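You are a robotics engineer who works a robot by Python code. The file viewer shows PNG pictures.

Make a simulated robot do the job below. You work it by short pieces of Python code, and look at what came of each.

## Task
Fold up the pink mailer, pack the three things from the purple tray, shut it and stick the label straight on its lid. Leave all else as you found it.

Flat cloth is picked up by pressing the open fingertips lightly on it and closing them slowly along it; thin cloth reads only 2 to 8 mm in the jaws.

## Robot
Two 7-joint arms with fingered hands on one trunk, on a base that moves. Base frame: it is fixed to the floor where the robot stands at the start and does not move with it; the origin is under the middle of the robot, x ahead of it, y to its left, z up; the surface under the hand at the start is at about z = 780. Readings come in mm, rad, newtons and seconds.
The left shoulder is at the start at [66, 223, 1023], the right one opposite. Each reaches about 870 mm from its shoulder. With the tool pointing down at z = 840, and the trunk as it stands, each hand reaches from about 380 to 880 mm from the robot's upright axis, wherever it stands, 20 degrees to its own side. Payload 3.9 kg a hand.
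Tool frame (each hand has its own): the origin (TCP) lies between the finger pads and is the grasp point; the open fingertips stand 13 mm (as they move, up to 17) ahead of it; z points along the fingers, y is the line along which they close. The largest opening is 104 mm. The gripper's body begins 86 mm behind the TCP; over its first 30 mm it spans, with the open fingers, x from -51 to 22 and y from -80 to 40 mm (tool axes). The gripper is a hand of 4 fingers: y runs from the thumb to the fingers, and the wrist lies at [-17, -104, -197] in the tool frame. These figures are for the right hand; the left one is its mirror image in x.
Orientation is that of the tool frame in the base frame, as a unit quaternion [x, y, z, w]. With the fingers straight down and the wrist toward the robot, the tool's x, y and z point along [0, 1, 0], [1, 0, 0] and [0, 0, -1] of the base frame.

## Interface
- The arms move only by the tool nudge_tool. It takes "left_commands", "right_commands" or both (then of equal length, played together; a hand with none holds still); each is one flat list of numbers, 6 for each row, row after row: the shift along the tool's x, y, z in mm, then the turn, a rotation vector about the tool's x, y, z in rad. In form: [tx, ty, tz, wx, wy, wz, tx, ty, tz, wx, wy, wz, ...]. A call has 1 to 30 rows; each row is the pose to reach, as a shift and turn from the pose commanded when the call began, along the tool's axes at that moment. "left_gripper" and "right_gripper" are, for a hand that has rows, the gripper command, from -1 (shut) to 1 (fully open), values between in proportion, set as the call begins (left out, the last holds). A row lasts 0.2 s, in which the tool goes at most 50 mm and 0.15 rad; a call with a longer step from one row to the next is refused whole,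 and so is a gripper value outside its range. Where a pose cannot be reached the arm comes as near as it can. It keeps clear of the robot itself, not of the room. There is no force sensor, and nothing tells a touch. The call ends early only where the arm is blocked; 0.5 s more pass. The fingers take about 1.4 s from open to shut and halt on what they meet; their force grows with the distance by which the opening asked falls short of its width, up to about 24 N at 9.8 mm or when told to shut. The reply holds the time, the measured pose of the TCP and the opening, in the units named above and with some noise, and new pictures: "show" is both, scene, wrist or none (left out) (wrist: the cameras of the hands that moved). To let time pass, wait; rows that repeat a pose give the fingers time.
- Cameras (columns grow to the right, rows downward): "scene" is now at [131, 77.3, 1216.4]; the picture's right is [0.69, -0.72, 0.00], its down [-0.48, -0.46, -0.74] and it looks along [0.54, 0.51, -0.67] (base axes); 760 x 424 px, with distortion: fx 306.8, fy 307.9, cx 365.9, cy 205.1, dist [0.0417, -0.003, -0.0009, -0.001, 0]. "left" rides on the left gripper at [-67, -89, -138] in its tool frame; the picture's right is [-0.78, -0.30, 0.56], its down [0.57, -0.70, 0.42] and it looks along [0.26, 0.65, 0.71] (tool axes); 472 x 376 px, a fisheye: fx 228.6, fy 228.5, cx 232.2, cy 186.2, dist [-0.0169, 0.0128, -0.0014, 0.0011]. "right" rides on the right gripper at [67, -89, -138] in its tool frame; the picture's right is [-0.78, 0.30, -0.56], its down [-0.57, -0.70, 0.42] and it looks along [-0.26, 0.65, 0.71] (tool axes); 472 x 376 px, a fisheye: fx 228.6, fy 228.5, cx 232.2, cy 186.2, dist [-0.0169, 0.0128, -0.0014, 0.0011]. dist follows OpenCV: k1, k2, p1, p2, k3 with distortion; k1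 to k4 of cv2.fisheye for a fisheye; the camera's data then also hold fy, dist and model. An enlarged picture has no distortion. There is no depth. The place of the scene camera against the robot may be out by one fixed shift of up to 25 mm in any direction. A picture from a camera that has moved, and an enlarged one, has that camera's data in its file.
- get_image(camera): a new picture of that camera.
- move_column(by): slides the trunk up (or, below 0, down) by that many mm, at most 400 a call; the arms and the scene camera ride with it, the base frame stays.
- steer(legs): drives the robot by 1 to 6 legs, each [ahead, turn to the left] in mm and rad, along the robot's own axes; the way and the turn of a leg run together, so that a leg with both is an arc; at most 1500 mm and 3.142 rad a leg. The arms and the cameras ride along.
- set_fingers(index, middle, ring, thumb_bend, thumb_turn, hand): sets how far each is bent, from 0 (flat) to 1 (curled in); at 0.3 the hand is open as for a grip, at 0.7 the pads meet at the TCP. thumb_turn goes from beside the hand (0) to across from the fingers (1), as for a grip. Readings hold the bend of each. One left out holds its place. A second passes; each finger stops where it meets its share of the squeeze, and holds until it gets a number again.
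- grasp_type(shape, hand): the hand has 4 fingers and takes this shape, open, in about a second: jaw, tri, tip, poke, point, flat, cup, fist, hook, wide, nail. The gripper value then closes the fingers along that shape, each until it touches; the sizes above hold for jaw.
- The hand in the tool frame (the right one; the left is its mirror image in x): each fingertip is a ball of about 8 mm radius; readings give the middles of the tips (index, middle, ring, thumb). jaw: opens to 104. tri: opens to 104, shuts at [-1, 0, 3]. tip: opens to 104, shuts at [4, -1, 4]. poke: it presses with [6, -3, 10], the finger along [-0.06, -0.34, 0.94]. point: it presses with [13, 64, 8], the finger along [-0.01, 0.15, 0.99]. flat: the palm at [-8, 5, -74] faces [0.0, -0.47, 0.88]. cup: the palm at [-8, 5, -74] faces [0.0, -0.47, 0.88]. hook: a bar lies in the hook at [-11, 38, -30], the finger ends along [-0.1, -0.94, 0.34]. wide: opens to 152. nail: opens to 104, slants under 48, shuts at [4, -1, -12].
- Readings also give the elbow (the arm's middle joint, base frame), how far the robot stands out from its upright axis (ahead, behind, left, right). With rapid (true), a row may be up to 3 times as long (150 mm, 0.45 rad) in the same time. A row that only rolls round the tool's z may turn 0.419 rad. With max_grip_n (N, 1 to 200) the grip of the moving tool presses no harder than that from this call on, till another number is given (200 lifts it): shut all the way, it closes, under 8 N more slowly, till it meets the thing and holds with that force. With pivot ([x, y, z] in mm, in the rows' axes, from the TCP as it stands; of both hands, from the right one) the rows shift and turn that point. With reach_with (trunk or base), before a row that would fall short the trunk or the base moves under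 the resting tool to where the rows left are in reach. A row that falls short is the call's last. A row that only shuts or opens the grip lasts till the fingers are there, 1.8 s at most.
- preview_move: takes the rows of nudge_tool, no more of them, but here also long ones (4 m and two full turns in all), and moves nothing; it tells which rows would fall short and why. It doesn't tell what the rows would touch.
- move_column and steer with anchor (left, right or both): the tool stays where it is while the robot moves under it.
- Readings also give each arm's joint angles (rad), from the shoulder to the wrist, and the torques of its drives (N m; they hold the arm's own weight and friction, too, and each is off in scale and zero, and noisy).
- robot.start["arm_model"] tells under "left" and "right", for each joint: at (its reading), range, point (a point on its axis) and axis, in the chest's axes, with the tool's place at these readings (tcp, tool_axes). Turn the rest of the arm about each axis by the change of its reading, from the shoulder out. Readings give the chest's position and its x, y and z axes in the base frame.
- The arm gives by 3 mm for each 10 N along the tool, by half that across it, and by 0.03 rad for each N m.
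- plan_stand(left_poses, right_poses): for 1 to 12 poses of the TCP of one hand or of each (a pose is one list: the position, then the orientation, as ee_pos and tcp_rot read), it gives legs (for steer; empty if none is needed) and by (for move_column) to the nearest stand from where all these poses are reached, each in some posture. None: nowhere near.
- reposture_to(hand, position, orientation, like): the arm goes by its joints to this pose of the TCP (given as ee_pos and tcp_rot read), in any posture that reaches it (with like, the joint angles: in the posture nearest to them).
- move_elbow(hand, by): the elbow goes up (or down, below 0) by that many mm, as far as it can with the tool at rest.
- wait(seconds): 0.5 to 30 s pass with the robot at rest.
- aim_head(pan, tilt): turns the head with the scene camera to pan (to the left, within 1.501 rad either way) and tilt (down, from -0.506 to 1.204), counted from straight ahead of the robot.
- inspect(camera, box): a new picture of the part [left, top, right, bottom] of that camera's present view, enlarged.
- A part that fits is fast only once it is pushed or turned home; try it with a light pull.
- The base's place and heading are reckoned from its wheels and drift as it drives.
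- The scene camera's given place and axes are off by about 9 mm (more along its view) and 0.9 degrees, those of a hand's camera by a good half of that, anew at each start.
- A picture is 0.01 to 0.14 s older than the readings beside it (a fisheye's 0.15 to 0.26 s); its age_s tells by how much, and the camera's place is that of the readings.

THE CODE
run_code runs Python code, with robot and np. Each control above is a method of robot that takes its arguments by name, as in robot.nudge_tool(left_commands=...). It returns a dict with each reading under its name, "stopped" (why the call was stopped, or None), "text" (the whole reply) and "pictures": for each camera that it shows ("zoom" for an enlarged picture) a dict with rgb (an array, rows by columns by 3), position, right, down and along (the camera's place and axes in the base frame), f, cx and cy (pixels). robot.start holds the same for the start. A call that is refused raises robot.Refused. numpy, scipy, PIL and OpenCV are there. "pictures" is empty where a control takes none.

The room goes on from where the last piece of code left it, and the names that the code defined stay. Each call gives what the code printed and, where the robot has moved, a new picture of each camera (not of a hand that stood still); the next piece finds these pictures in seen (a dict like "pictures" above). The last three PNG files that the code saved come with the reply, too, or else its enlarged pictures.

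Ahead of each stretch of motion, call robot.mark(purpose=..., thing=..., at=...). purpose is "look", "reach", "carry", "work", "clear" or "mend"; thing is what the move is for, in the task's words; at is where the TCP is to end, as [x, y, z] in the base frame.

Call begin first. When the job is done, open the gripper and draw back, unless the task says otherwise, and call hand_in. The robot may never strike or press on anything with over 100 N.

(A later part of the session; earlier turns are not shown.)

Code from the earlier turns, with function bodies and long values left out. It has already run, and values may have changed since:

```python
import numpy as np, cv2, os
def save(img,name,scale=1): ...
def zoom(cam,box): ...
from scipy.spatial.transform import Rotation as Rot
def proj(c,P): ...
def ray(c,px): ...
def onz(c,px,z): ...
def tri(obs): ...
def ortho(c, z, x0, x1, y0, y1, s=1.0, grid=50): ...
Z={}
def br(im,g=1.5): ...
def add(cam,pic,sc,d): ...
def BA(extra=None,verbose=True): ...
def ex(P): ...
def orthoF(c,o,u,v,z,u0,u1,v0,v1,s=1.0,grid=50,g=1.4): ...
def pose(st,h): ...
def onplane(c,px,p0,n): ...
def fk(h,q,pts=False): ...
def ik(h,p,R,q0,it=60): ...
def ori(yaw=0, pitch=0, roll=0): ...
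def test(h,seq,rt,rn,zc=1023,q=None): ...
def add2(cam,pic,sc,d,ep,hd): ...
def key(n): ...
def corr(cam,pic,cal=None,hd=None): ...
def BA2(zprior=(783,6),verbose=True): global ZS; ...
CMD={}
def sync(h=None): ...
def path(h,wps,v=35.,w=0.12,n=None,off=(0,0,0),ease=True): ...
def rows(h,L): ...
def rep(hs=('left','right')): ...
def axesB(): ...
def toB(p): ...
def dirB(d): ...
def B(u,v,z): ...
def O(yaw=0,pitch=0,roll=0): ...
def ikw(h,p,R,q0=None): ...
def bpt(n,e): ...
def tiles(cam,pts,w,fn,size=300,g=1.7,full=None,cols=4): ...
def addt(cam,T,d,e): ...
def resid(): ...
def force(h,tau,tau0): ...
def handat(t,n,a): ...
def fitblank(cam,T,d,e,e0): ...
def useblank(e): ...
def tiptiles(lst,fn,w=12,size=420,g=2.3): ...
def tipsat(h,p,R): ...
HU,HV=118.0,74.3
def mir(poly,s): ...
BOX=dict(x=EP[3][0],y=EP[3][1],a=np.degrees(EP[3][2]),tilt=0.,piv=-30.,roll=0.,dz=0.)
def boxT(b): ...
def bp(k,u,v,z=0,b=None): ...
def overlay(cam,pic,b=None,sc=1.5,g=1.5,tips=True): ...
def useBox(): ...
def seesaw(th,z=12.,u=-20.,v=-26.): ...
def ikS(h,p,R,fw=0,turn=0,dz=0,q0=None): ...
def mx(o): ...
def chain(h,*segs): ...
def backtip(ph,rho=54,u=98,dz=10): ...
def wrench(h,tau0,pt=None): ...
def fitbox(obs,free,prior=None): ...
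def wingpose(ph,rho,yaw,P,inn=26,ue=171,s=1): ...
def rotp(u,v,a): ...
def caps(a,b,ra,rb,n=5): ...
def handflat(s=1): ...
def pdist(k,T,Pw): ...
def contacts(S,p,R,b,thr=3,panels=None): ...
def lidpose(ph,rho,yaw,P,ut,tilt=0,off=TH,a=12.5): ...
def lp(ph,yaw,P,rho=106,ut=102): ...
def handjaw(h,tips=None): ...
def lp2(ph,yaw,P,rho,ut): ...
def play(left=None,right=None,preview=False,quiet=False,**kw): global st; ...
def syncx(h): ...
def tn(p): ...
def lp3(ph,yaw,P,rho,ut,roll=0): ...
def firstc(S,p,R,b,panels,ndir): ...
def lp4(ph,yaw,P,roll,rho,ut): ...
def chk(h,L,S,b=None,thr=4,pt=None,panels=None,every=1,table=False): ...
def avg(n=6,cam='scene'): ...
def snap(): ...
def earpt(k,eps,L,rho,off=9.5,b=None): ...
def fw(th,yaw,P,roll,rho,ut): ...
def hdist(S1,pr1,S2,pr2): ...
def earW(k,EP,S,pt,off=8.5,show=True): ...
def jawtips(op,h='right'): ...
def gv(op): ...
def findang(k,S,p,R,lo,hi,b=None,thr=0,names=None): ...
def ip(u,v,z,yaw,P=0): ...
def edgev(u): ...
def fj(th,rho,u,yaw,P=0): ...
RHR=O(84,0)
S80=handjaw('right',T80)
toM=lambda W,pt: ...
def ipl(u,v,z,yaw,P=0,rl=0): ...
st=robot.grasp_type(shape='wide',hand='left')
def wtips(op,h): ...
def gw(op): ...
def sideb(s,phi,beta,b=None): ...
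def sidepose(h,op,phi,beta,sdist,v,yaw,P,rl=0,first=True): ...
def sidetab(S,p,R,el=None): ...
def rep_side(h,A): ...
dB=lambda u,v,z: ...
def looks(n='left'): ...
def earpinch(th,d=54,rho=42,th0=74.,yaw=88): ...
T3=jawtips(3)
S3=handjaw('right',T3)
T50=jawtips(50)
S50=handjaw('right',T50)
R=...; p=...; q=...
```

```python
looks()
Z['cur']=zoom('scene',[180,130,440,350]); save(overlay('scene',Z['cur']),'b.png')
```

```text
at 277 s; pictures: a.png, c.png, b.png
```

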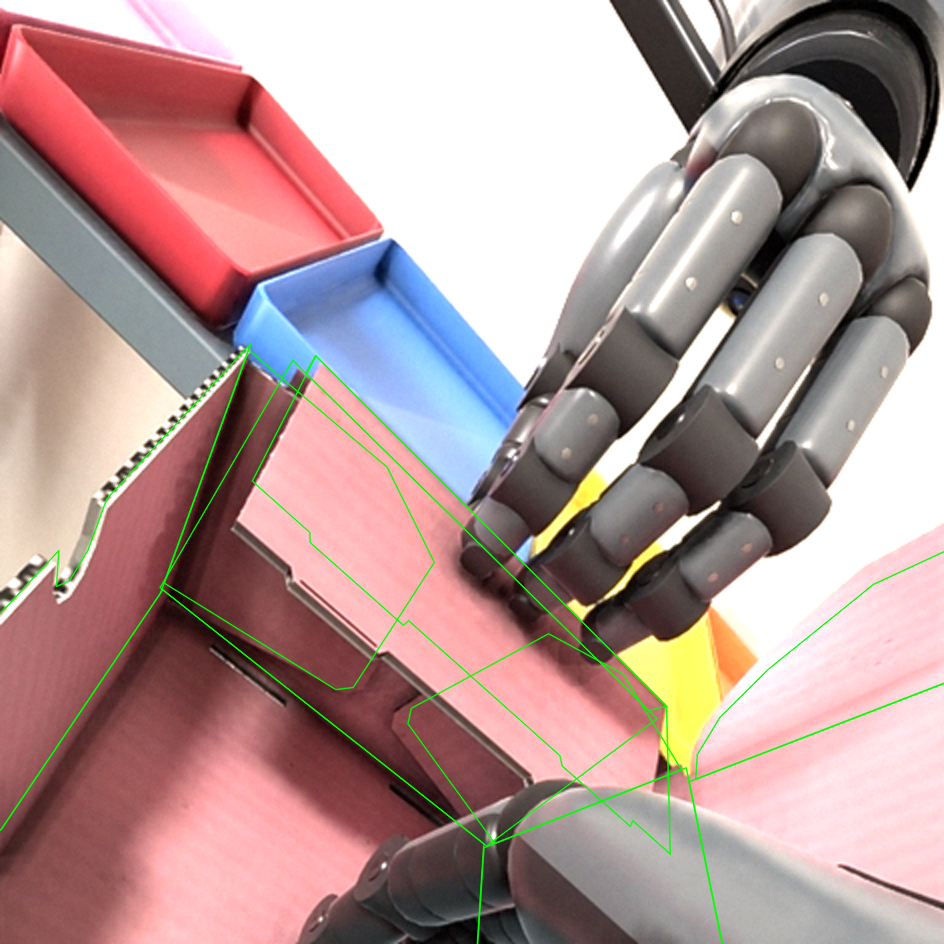

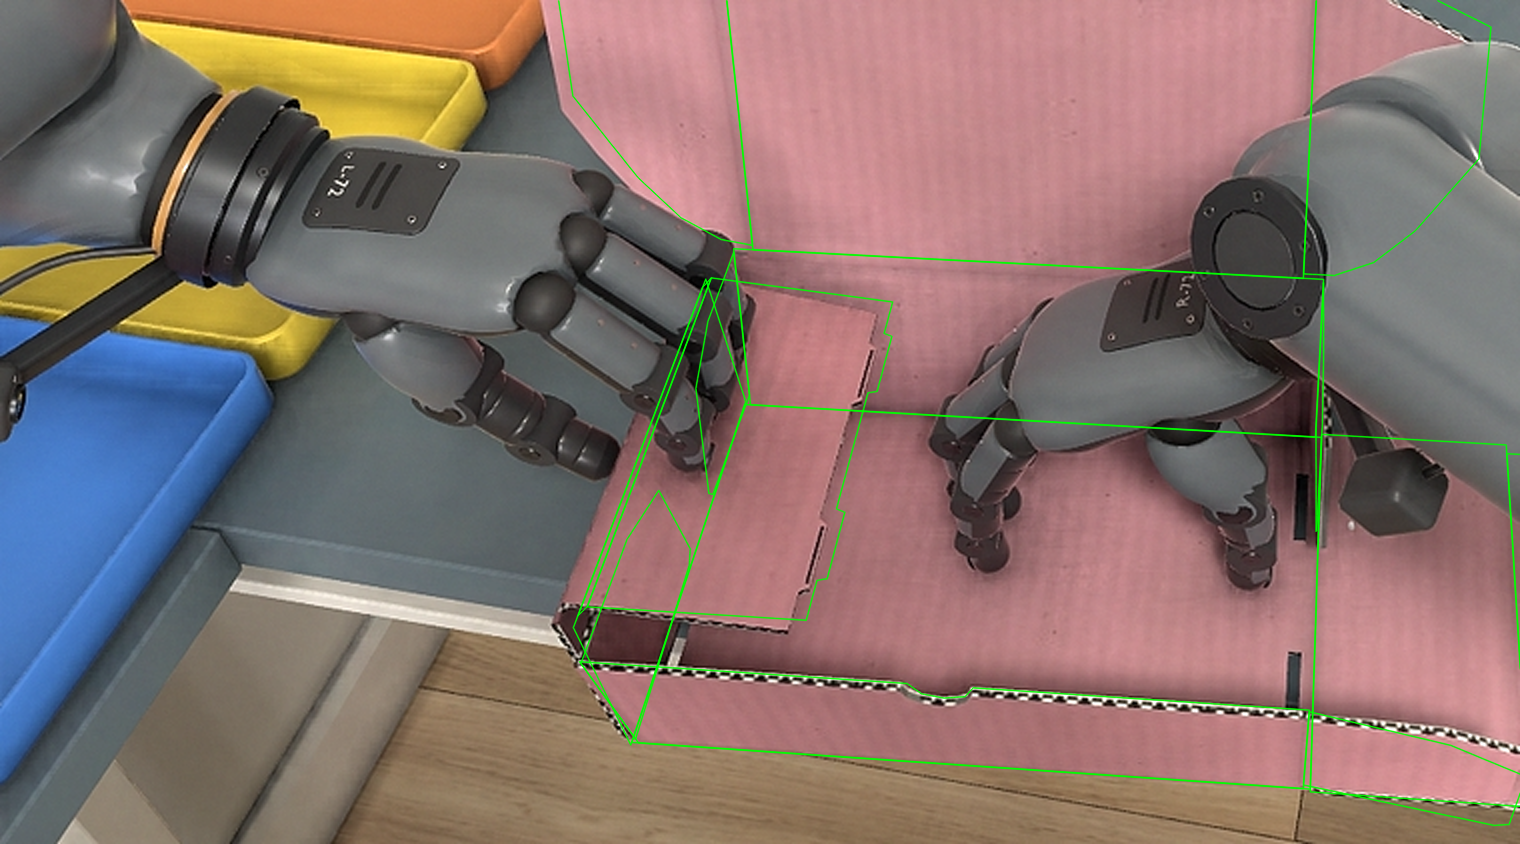

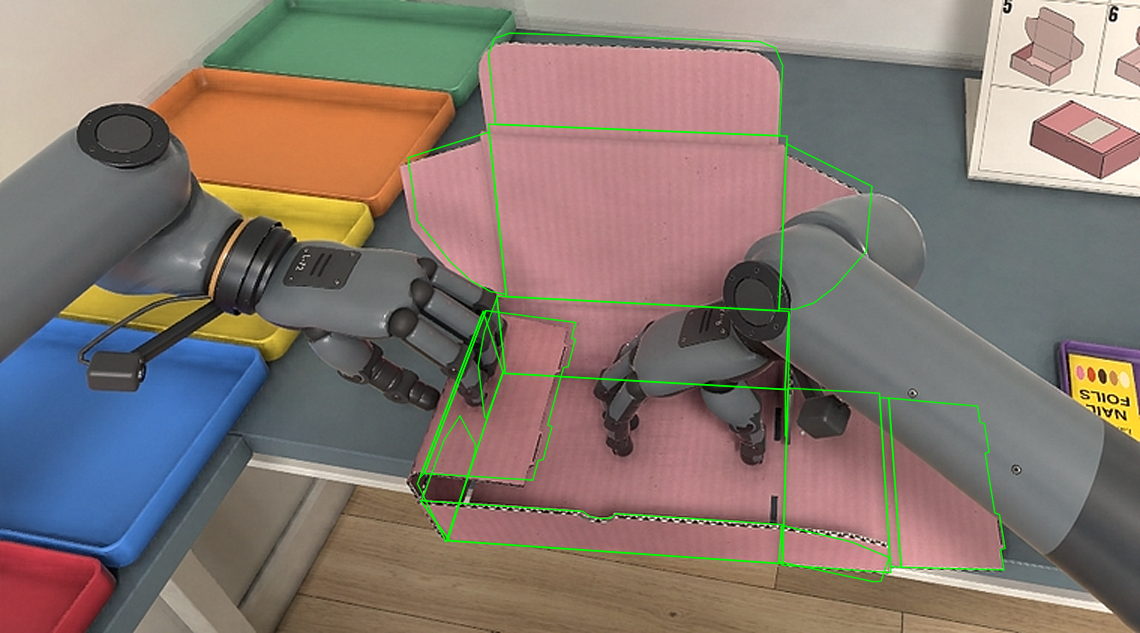

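```python
BOX.update(Bk=78.,oL=83.,tL=48.,iL=58.,eBL=89.,eFL=90.,eBR=88.)
Pw,Rg,b=earpinch(78,54,42,78); pg=Pw-Rg@[0,0,3]; g=toB(pg); print(np.round(g))
LR=path('right',[(B(47,9,40),RHR),(B(62,14,96),O(85)),(B(104,24,104),O(87)),(B(g[0],g[1],88),Rg),(pg,Rg)],v=26)
chk('right',LR,S80,None,8)
r=play(right=LR,preview=True); assert 'every row' in r['text']
robot.mark(purpose='reach',thing='pink mailer: back wall, by its right ear',at=[float(x) for x in np.round(pg)])
r=play(right=LR,right_gripper=gv(56)); rep(['left'])
Z['rc']=robot.get_image(camera='right')['pictures']['right']; save(overlay('right',Z['rc'],sc=2.2),'b.png')
Z['cur']=zoom('scene',[180,130,440,350]); save(overlay('scene',Z['cur']),'a.png')
```

```text
[118.  30.  58.]
0 [46  9 19] e0 q4 1.40 el [ 383 -249  248] {'index-floor': 1.5, 'middle-floor': 0.8, 'ring-floor': 4.8, 'thumb-floor': 2.3}
1 [47  9 39] e0 q4 1.44 el [ 392 -242  263] {}
2 [50 10 64] e0 q4 1.49 el [ 400 -237  277] {}
3 [57 12 89] e0 q4 1.52 el [ 409 -233  291] {}
4 [71 16 99] e0 q4 1.53 el [ 417 -233  298] {}
5 [ 98  22 104] e0 q4 1.53 el [ 430 -237  301] {}
6 [116  29  94] e0 q4 1.49 el [ 433 -240  298] {}
7 [118  30  76] e0 q4 1.45 el [ 429 -242  289] {}
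8 [118  30  58] e0 q4 1.42 el [ 425 -245  280] {}
9 rows; every row is in reach
rows 9 took 3.0
right tcp [120.3  30.6  59.1] meas-cmd [2.3 0.3 0.9] rot [ 0.     0.002 -0.004] gap 55.0 elbow [ 410. -258.  243.] q [ 0.83  0.45 -0.75  1.43  1.34 -1.27 -0.8 ]
   tips [[83.8, 22.1, 55.1], [84.4, 43.3, 55.8], [85.5, 65.0, 57.9], [158.0, 29.2, 56.4]] bend [0.48, 0.48, 0.48, 0.5, 1.0] tau [16.17, 2.42, 6.35, 5.17, -0.39, 0.47, 0.12]
left tcp [-120.3   -0.4   77.4] meas-cmd [0.4 0.3 3. ] rot [ 0.005 -0.01  -0.002] gap 31.5 elbow [-338. -330.  263.] q [ 0.4   0.98 -0.33  1.46  2.12 -1.35 -1.41]
   tips [[-98.7, -9.9, 83.4], [-98.2, 10.7, 84.4], [-99.1, 31.3, 88.6], [-140.0, -0.1, 63.3]] bend [0.59, 0.58, 0.58, 0.58, 1.0] tau [10.95, 7.86, 4.31, 3.19, -1.0, 0.13, -0.03]
at 280 s; pictures: scene, right, left, b.png, a.png
```

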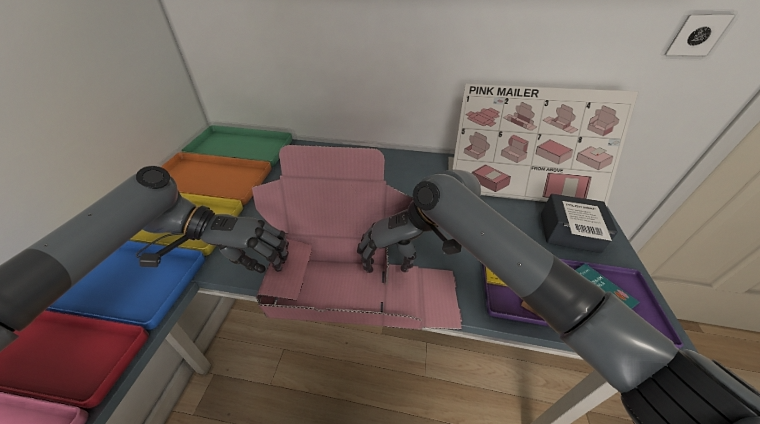

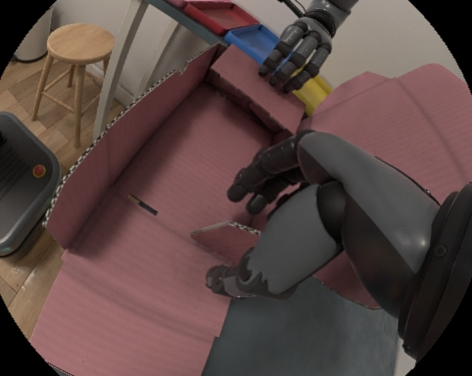

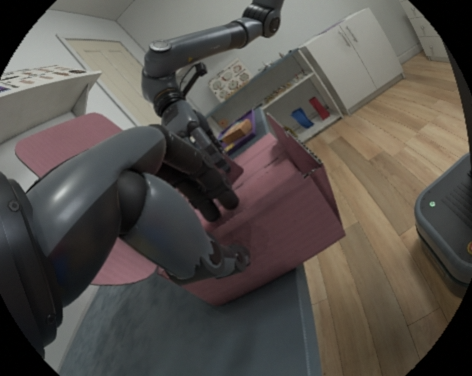

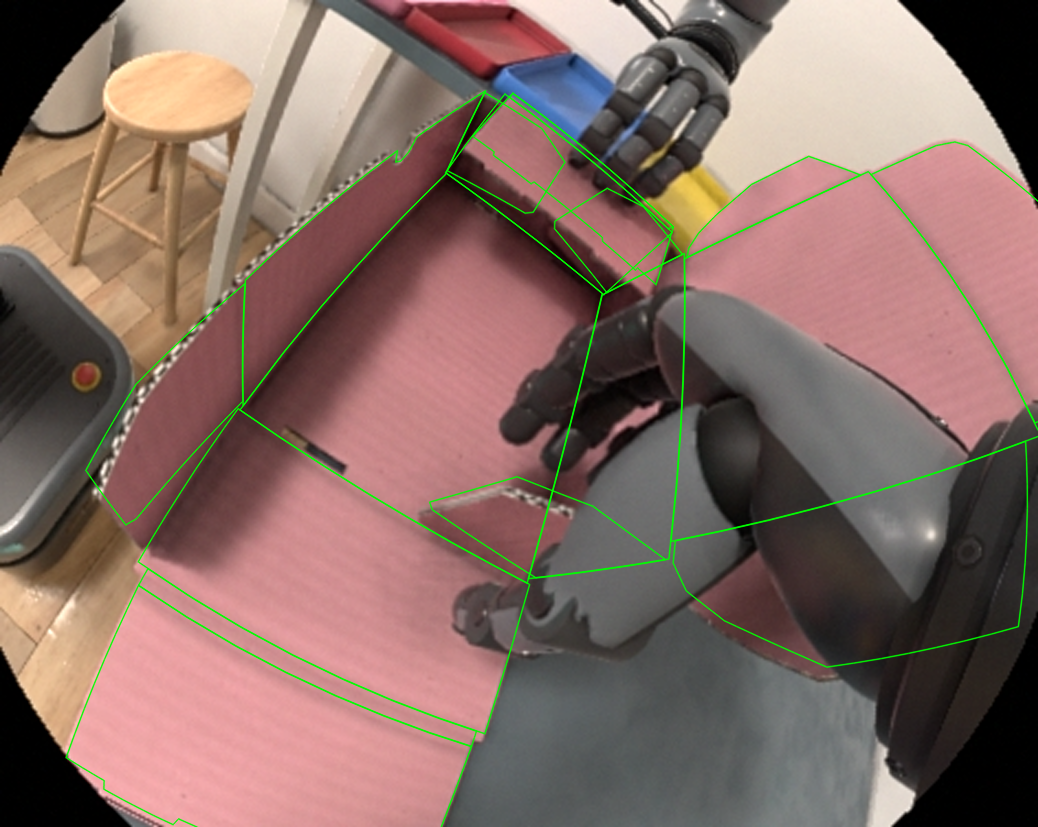

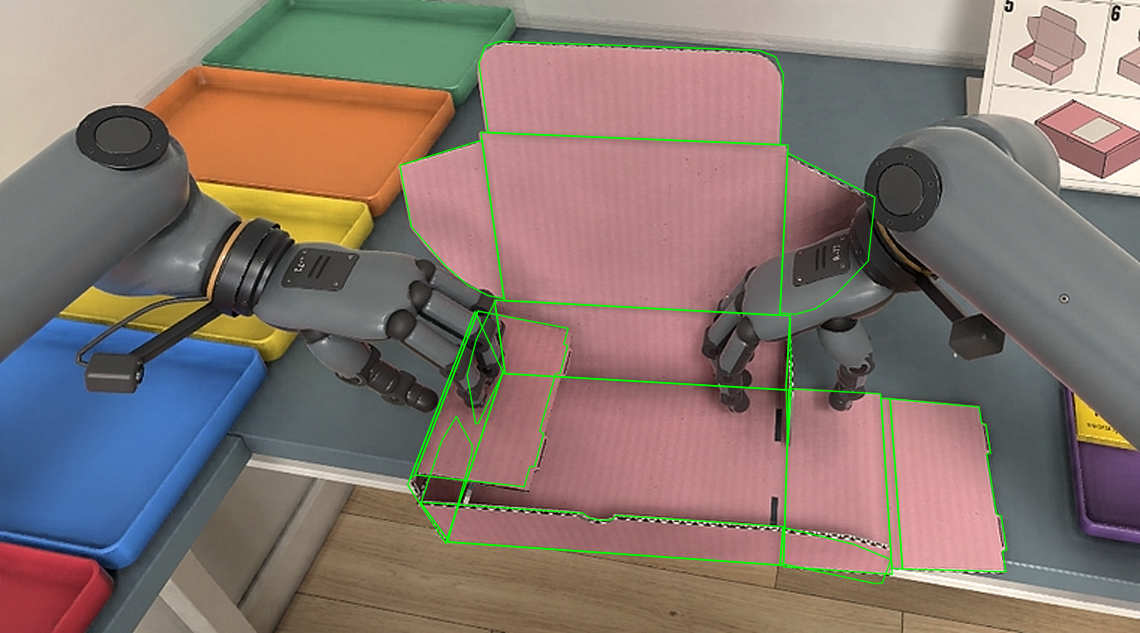

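```python
robot.mark(purpose='work',thing='pink mailer: back wall',at=[float(x) for x in np.round(earpinch(89,54,42,78)[0])])
p,R=CMD['right']
r=play(right=[(p+dB(-1.5,0,0),R)]*4,right_gripper=-1.0)
W=[]
for th in [83,89.5]:
    Pw,Rg,b=earpinch(th,54,42,78); W.append((Pw-Rg@[0,0,3]+dB(-1.5,0,0),Rg))
r=play(right=path('right',W,n=5)); rep(['left'])
BOX.update(Bk=88.)
Z['rc']=zoom('right',[150,0,380,200]); save(overlay('right',Z['rc'],sc=2,g=2.2),'b.png')
Z['cur']=zoom('scene',[180,130,440,350]); save(overlay('scene',Z['cur']),'a.png')
```

```text
rows 4 took 1.3
right tcp [117.2  29.9  57.5] meas-cmd [ 0.7 -0.3 -0.7] rot [ 0.     0.002 -0.004] gap 23.0 elbow [ 403. -256.  243.] q [ 0.83  0.44 -0.76  1.42  1.34 -1.27 -0.8 ]
   tips [[98.9, 21.5, 53.4], [100.7, 41.6, 54.0], [101.3, 61.9, 56.3], [140.4, 28.6, 54.5]] bend [0.62, 0.63, 0.63, 0.58, 1.0] tau [16.39, 2.22, 6.34, 5.31, -0.33, 0.41, 0.21]
rows 5 took 1.7
right tcp [115.9  18.7  48.6] meas-cmd [-0.6 -1.4  0.3] rot [-0.005 -0.    -0.001] gap 0.0 elbow [ 429. -286.  222.] q [ 0.71  0.52 -0.79  1.65  1.15 -1.12 -0.77]
   tips [[113.7, 12.6, 45.2], [112.4, 30.0, 47.0], [110.7, 48.8, 53.7], [127.0, 18.1, 46.6]] bend [0.71, 0.71, 0.7, 0.67, 1.0] tau [14.71, 4.06, 7.98, 4.52, -1.22, 0.41, 0.26]
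left tcp [-120.8    0.1   75.3] meas-cmd [-0.2  0.7  0.9] rot [ 0.005 -0.008 -0.   ] gap 31.1 elbow [-343. -326.  261.] q [ 0.4   0.97 -0.34  1.46  2.12 -1.34 -1.41]
   tips [[-99.3, -9.4, 81.3], [-98.7, 10.7, 82.8], [-99.7, 31.8, 86.4], [-140.6, 0.3, 61.2]] bend [0.59, 0.59, 0.58, 0.58, 1.0] tau [12.48, 7.98, 4.44, 3.85, -0.49, -0.08, 0.04]
at 283 s; pictures: scene, right, b.png, a.png
```

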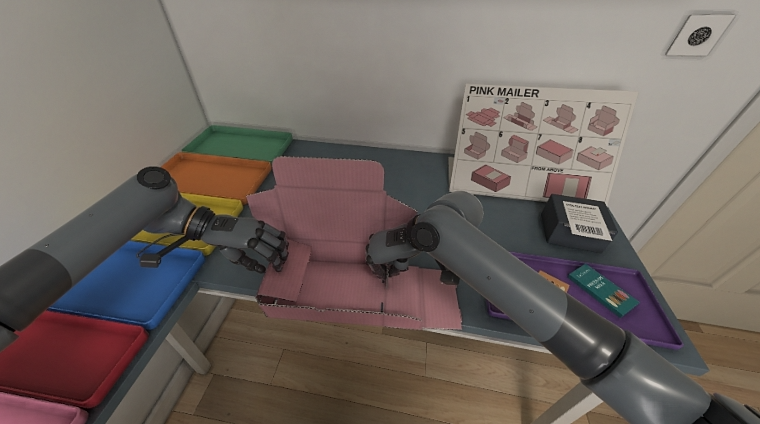

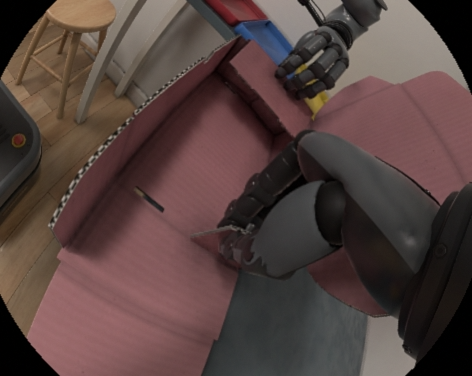

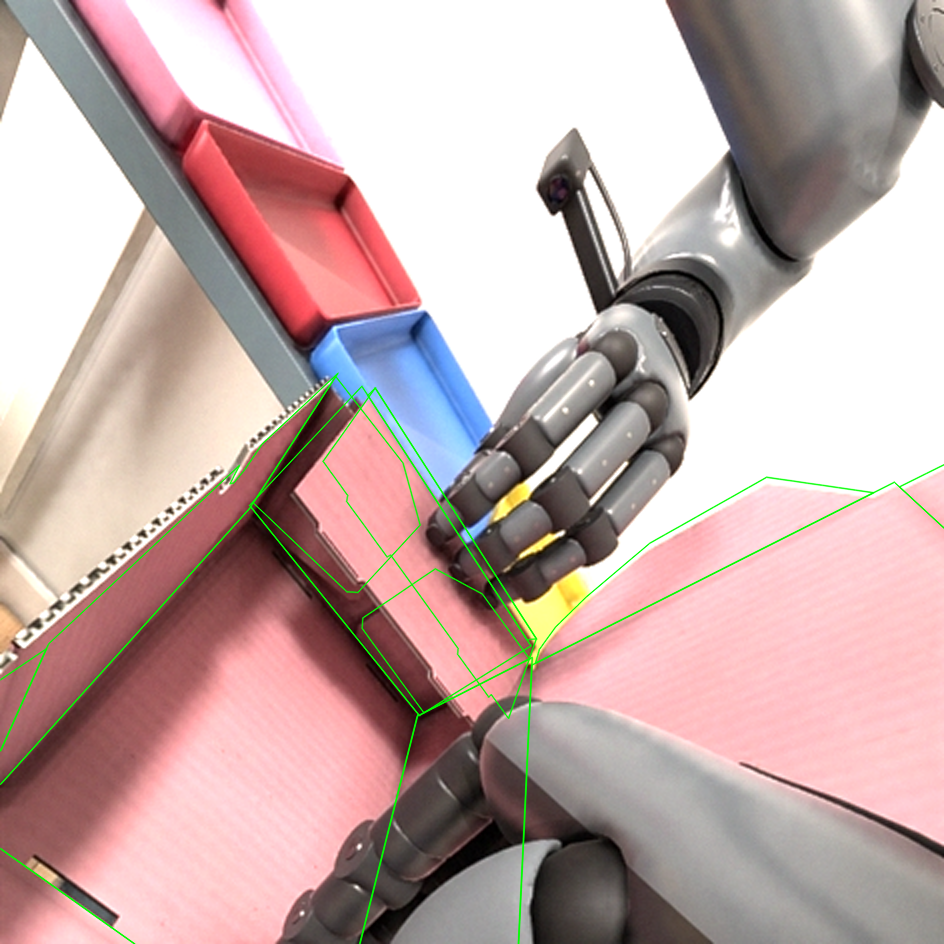

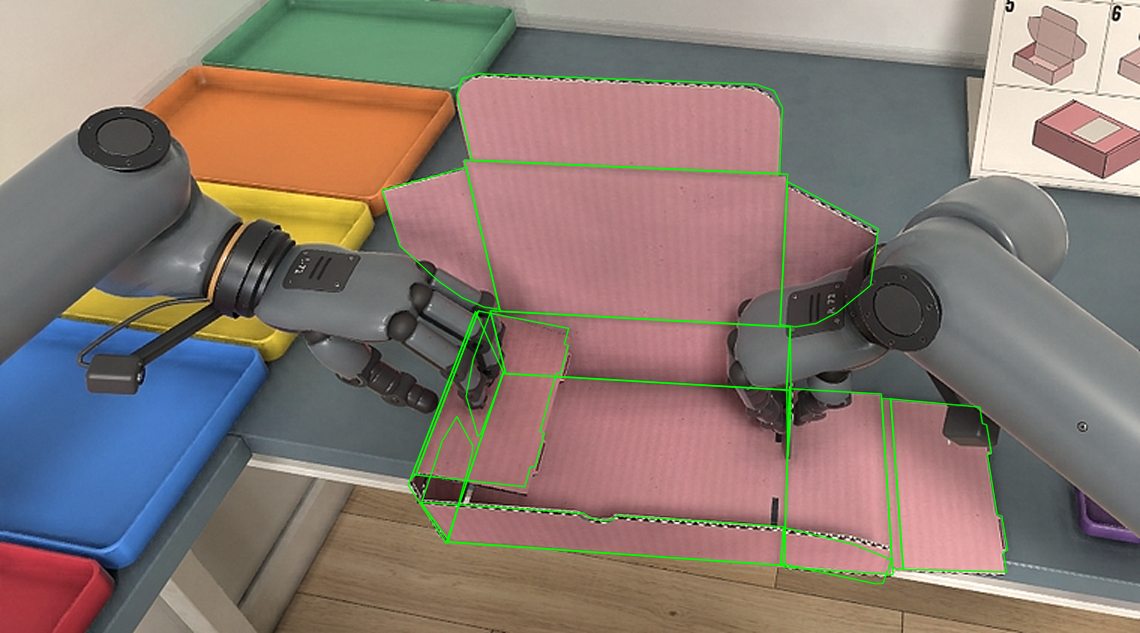

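```python
TL=np.array(st['left_fingertips']); T30L=jawtips(30,'left'); TH30=T30L[3]; print(TL,np.round(toB(CMD['left'][0]+CMD['left'][1]@TH30),1))
W=[(B(-134,-1,52),O(-90,-22)),(B(-131.5,-1,42),O(-90,-14)),(B(-130.5,-1,32),O(-90,-6)),(B(-130,-1,23),O(-90,0))]
LL=path('left',W,off=TH30,v=6)
S30L=handjaw('left',T30L)
for p,R in LL[::2]: print(np.round(toB(p+R@T30L[1])),np.round(toB(p+R@TH30)),{k:v[0] for k,v in contacts(S30L,p,R,BOX,10,['wL','lid','Bk']).items() if k[1]!='table'})
r=play(left=LL,preview=True); assert 'every row' in r['text']
robot.mark(purpose='work',thing='pink mailer: left inner wall',at=[float(x) for x in np.round(LL[-1][0])])
r=play(left=LL); rep(['right'])
BOX.update(oL=89.,tL=75.,iL=85.)
def looks():
    Z['rz']=zoom('right',[150,0,380,200]); save(overlay('right',Z['rz'],sc=2,g=2.4),'a.png')
    Z['z2']=zoom('scene',[230,190,350,335]); save(overlay('scene',Z['z2'],sc=2),'c.png')
    Z['lc']=zoom('left',[150,50,400,300]); save(br(Z['lc']['rgb'],1.9),'b.png',2)
looks()
```

```text
[[ -9.4  22.    4.2]
 [ 10.7  23.1   3.2]
 [ 31.8  23.8  -0.4]
 [  0.2 -24.    3.8]] [-139.5   -0.7   59. ]
[-93.  10.  74.] [-137.   -1.   56.] {}
[-88.  10.  61.] [-133.   -1.   48.] {}
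[-84.  10.  43.] [-131.   -1.   37.] {}
[-83.  10.  27.] [-130.   -1.   27.] {}
8 rows; every row is in reach
rows 8 took 2.1
left tcp [-100.5    0.2   40.7] meas-cmd [ 5.8  1.2 12.1] rot [ 0.018 -0.024 -0.003] gap 33.1 elbow [-343. -309.  282.] q [ 0.52  1.03 -0.61  1.68  1.7  -1.19 -1.08]
   tips [[-77.4, -9.2, 38.0], [-75.9, 10.8, 37.2], [-77.2, 30.4, 41.7], [-127.4, 0.2, 37.2]] bend [0.59, 0.57, 0.59, 0.57, 1.0] tau [2.65, 9.21, 0.05, -3.33, -3.19, -1.42, -0.26]
right tcp [116.2  19.1  47.7] meas-cmd [-0.3 -1.  -0.6] rot [-0.002  0.002 -0.001] gap 0.0 elbow [ 431. -287.  221.] q [ 0.71  0.51 -0.79  1.64  1.15 -1.12 -0.78]
   tips [[114.1, 13.0, 44.2], [112.8, 30.4, 46.1], [111.1, 49.2, 52.8], [127.4, 18.5, 45.7]] bend [0.71, 0.71, 0.7, 0.67, 1.0] tau [13.88, 4.2, 6.58, 4.85, -0.99, 0.01, 0.32]
at 285 s; pictures: scene, left, a.png, c.png, b.png
```

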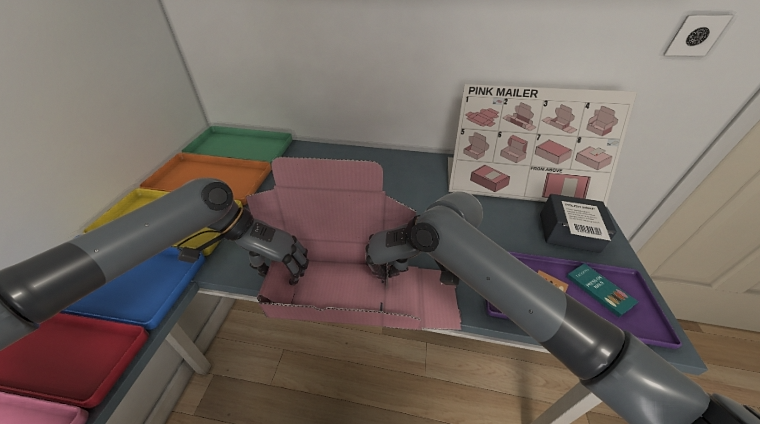

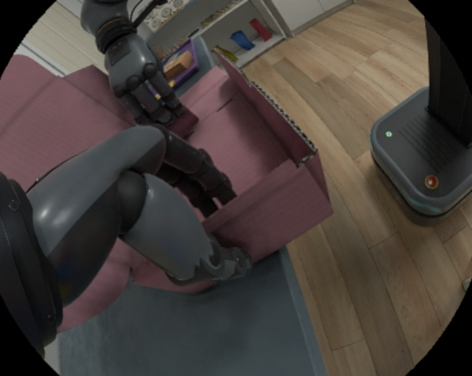

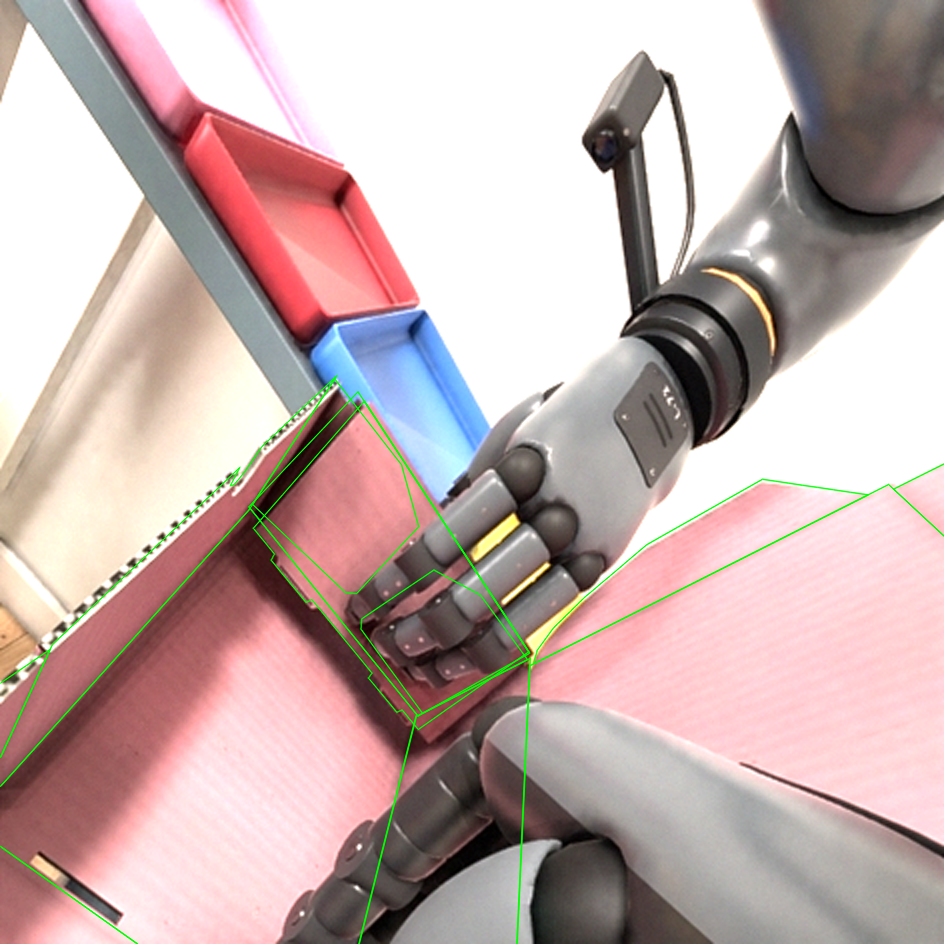

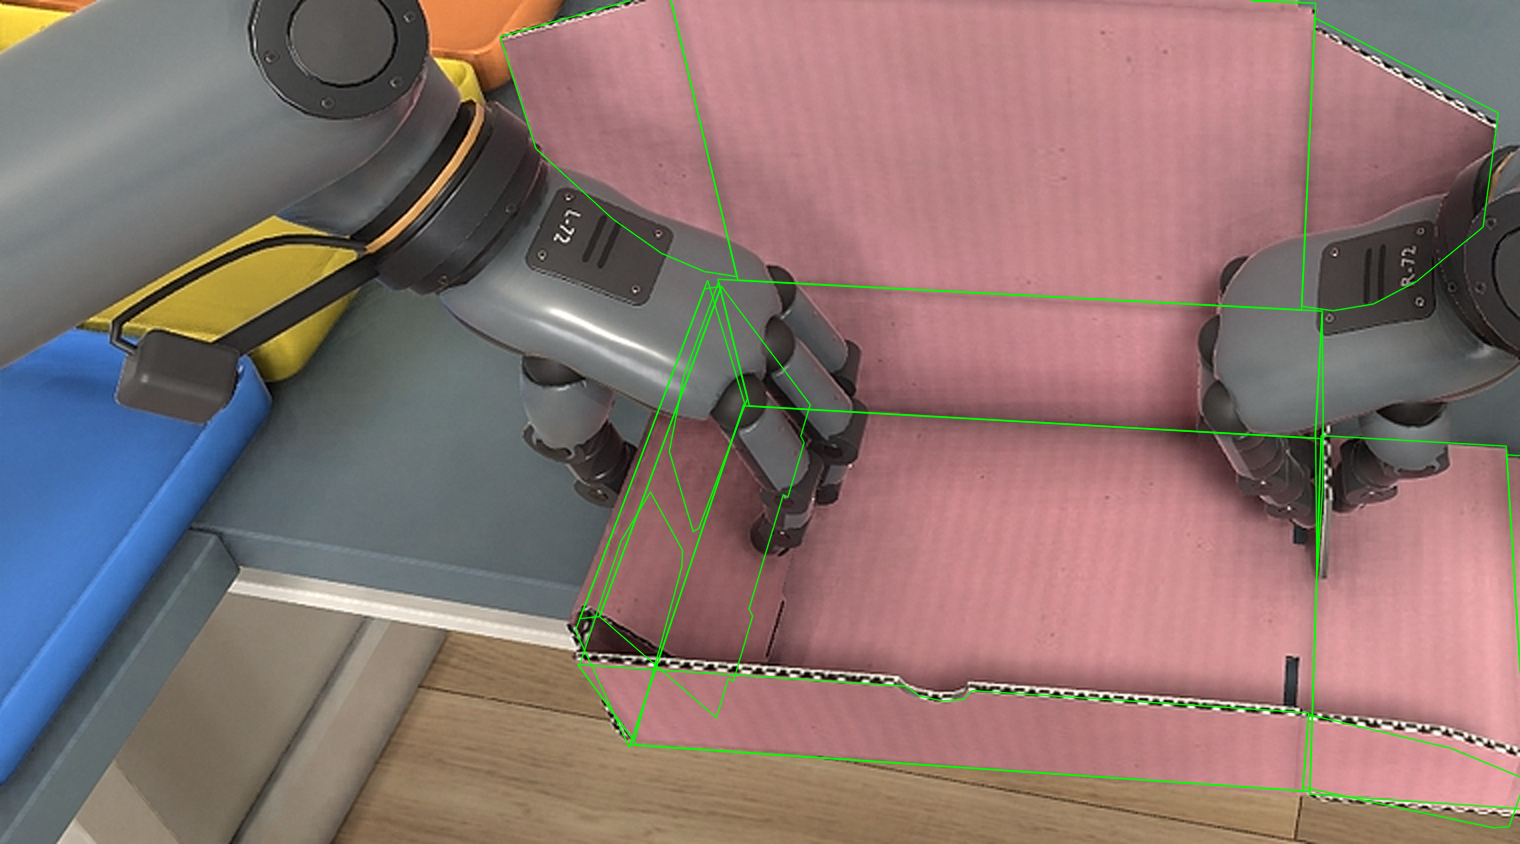

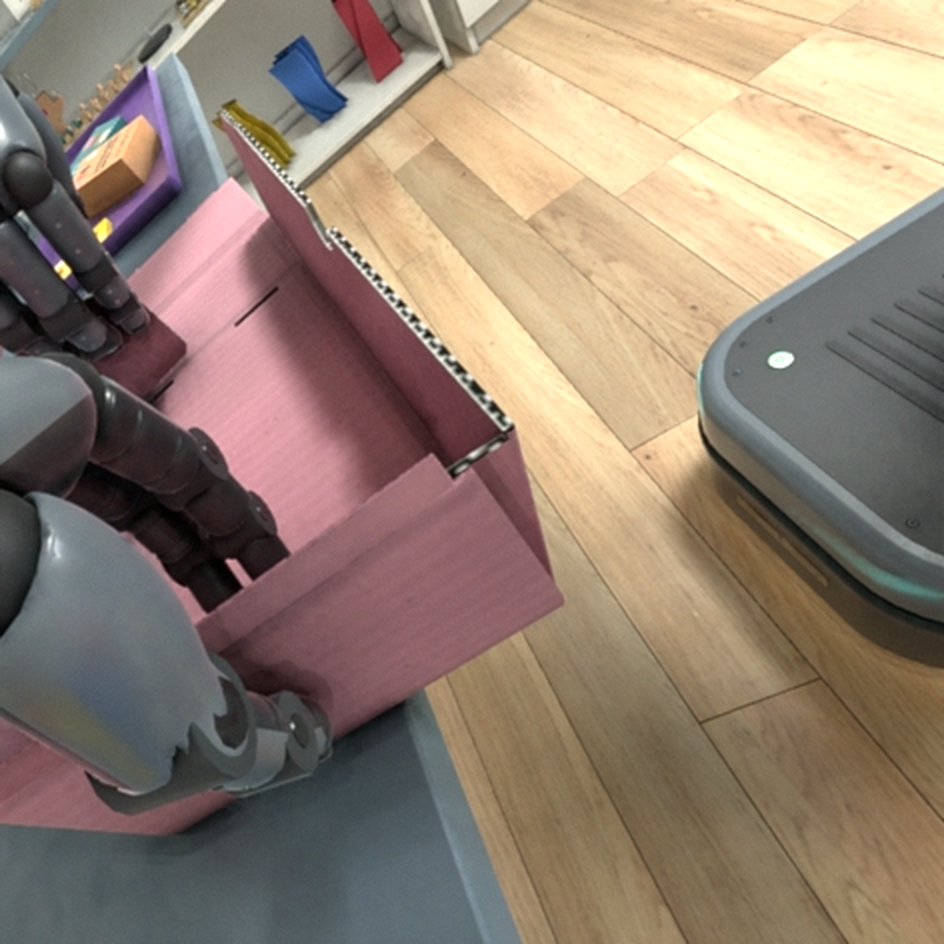

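```python
R=O(-90,0)
r=play(left=path('left',[(B(-114.5,-1,30),R)],n=2)+[(B(-114.5,-1,30),R)]*4,left_gripper=-1.0); print(r['text'][:300]); rep(['right'])
BOX.update(oL=90.,tL=85.,iL=93.,F=84.)
looks()
```

```text
rows 6 took 1.7
left tcp [-106.1    0.9   40.5] meas-cmd [ 8.4  1.9 10.5] rot [ 0.017 -0.028 -0.005] gap 33.1 elbow [-345. -312.  281.] q [ 0.52  1.03 -0.6   1.67  1.72 -1.2  -1.1 ]
   tips [[-82.3, -8.3, 36.1], [-81.5, 11.4, 37.1], [-82.8, 31.1, 41.6], [-131.4, 1.7, 36.5]] bend [0.58, 0.57, 0.59, 0.57, 1.0] tau [3.16, 11.7, 1.17, -4.48, -4.2, -1.68, -0.13]
time_s: 286.8
left_ee_pos: [202.3, 549.5, 820.7]
left_tcp_rot: [0.984, 0.175, 0.011, 0.012]
left_finger_gap: 33.1
left_shape: wide
left_bend: [0.58, 0.57, 0.59, 0.57, 1.0]
left_fingertips: [[-9.1, 23.7, 4.9], [10.6, 24.5, 4.3], [30.3, 23.2, 0.1], [0.6, -25.4, 3.3]]
left_joint angles: [0.517, 1.031, 
right tcp [115.8  19.6  49.2] meas-cmd [-0.7 -0.5  0.9] rot [-0.004  0.001  0.005] gap 0.0 elbow [ 431. -287.  221.] q [ 0.71  0.51 -0.79  1.64  1.15 -1.12 -0.78]
   tips [[115.2, 13.3, 45.1], [112.3, 30.8, 47.6], [109.5, 49.7, 53.8], [127.5, 19.6, 45.6]] bend [0.71, 0.71, 0.7, 0.68, 1.0] tau [14.71, 5.31, 6.96, 3.28, -1.43, 0.02, 0.32]
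at 287 s; pictures: scene, left, a.png, c.png, b.png
```

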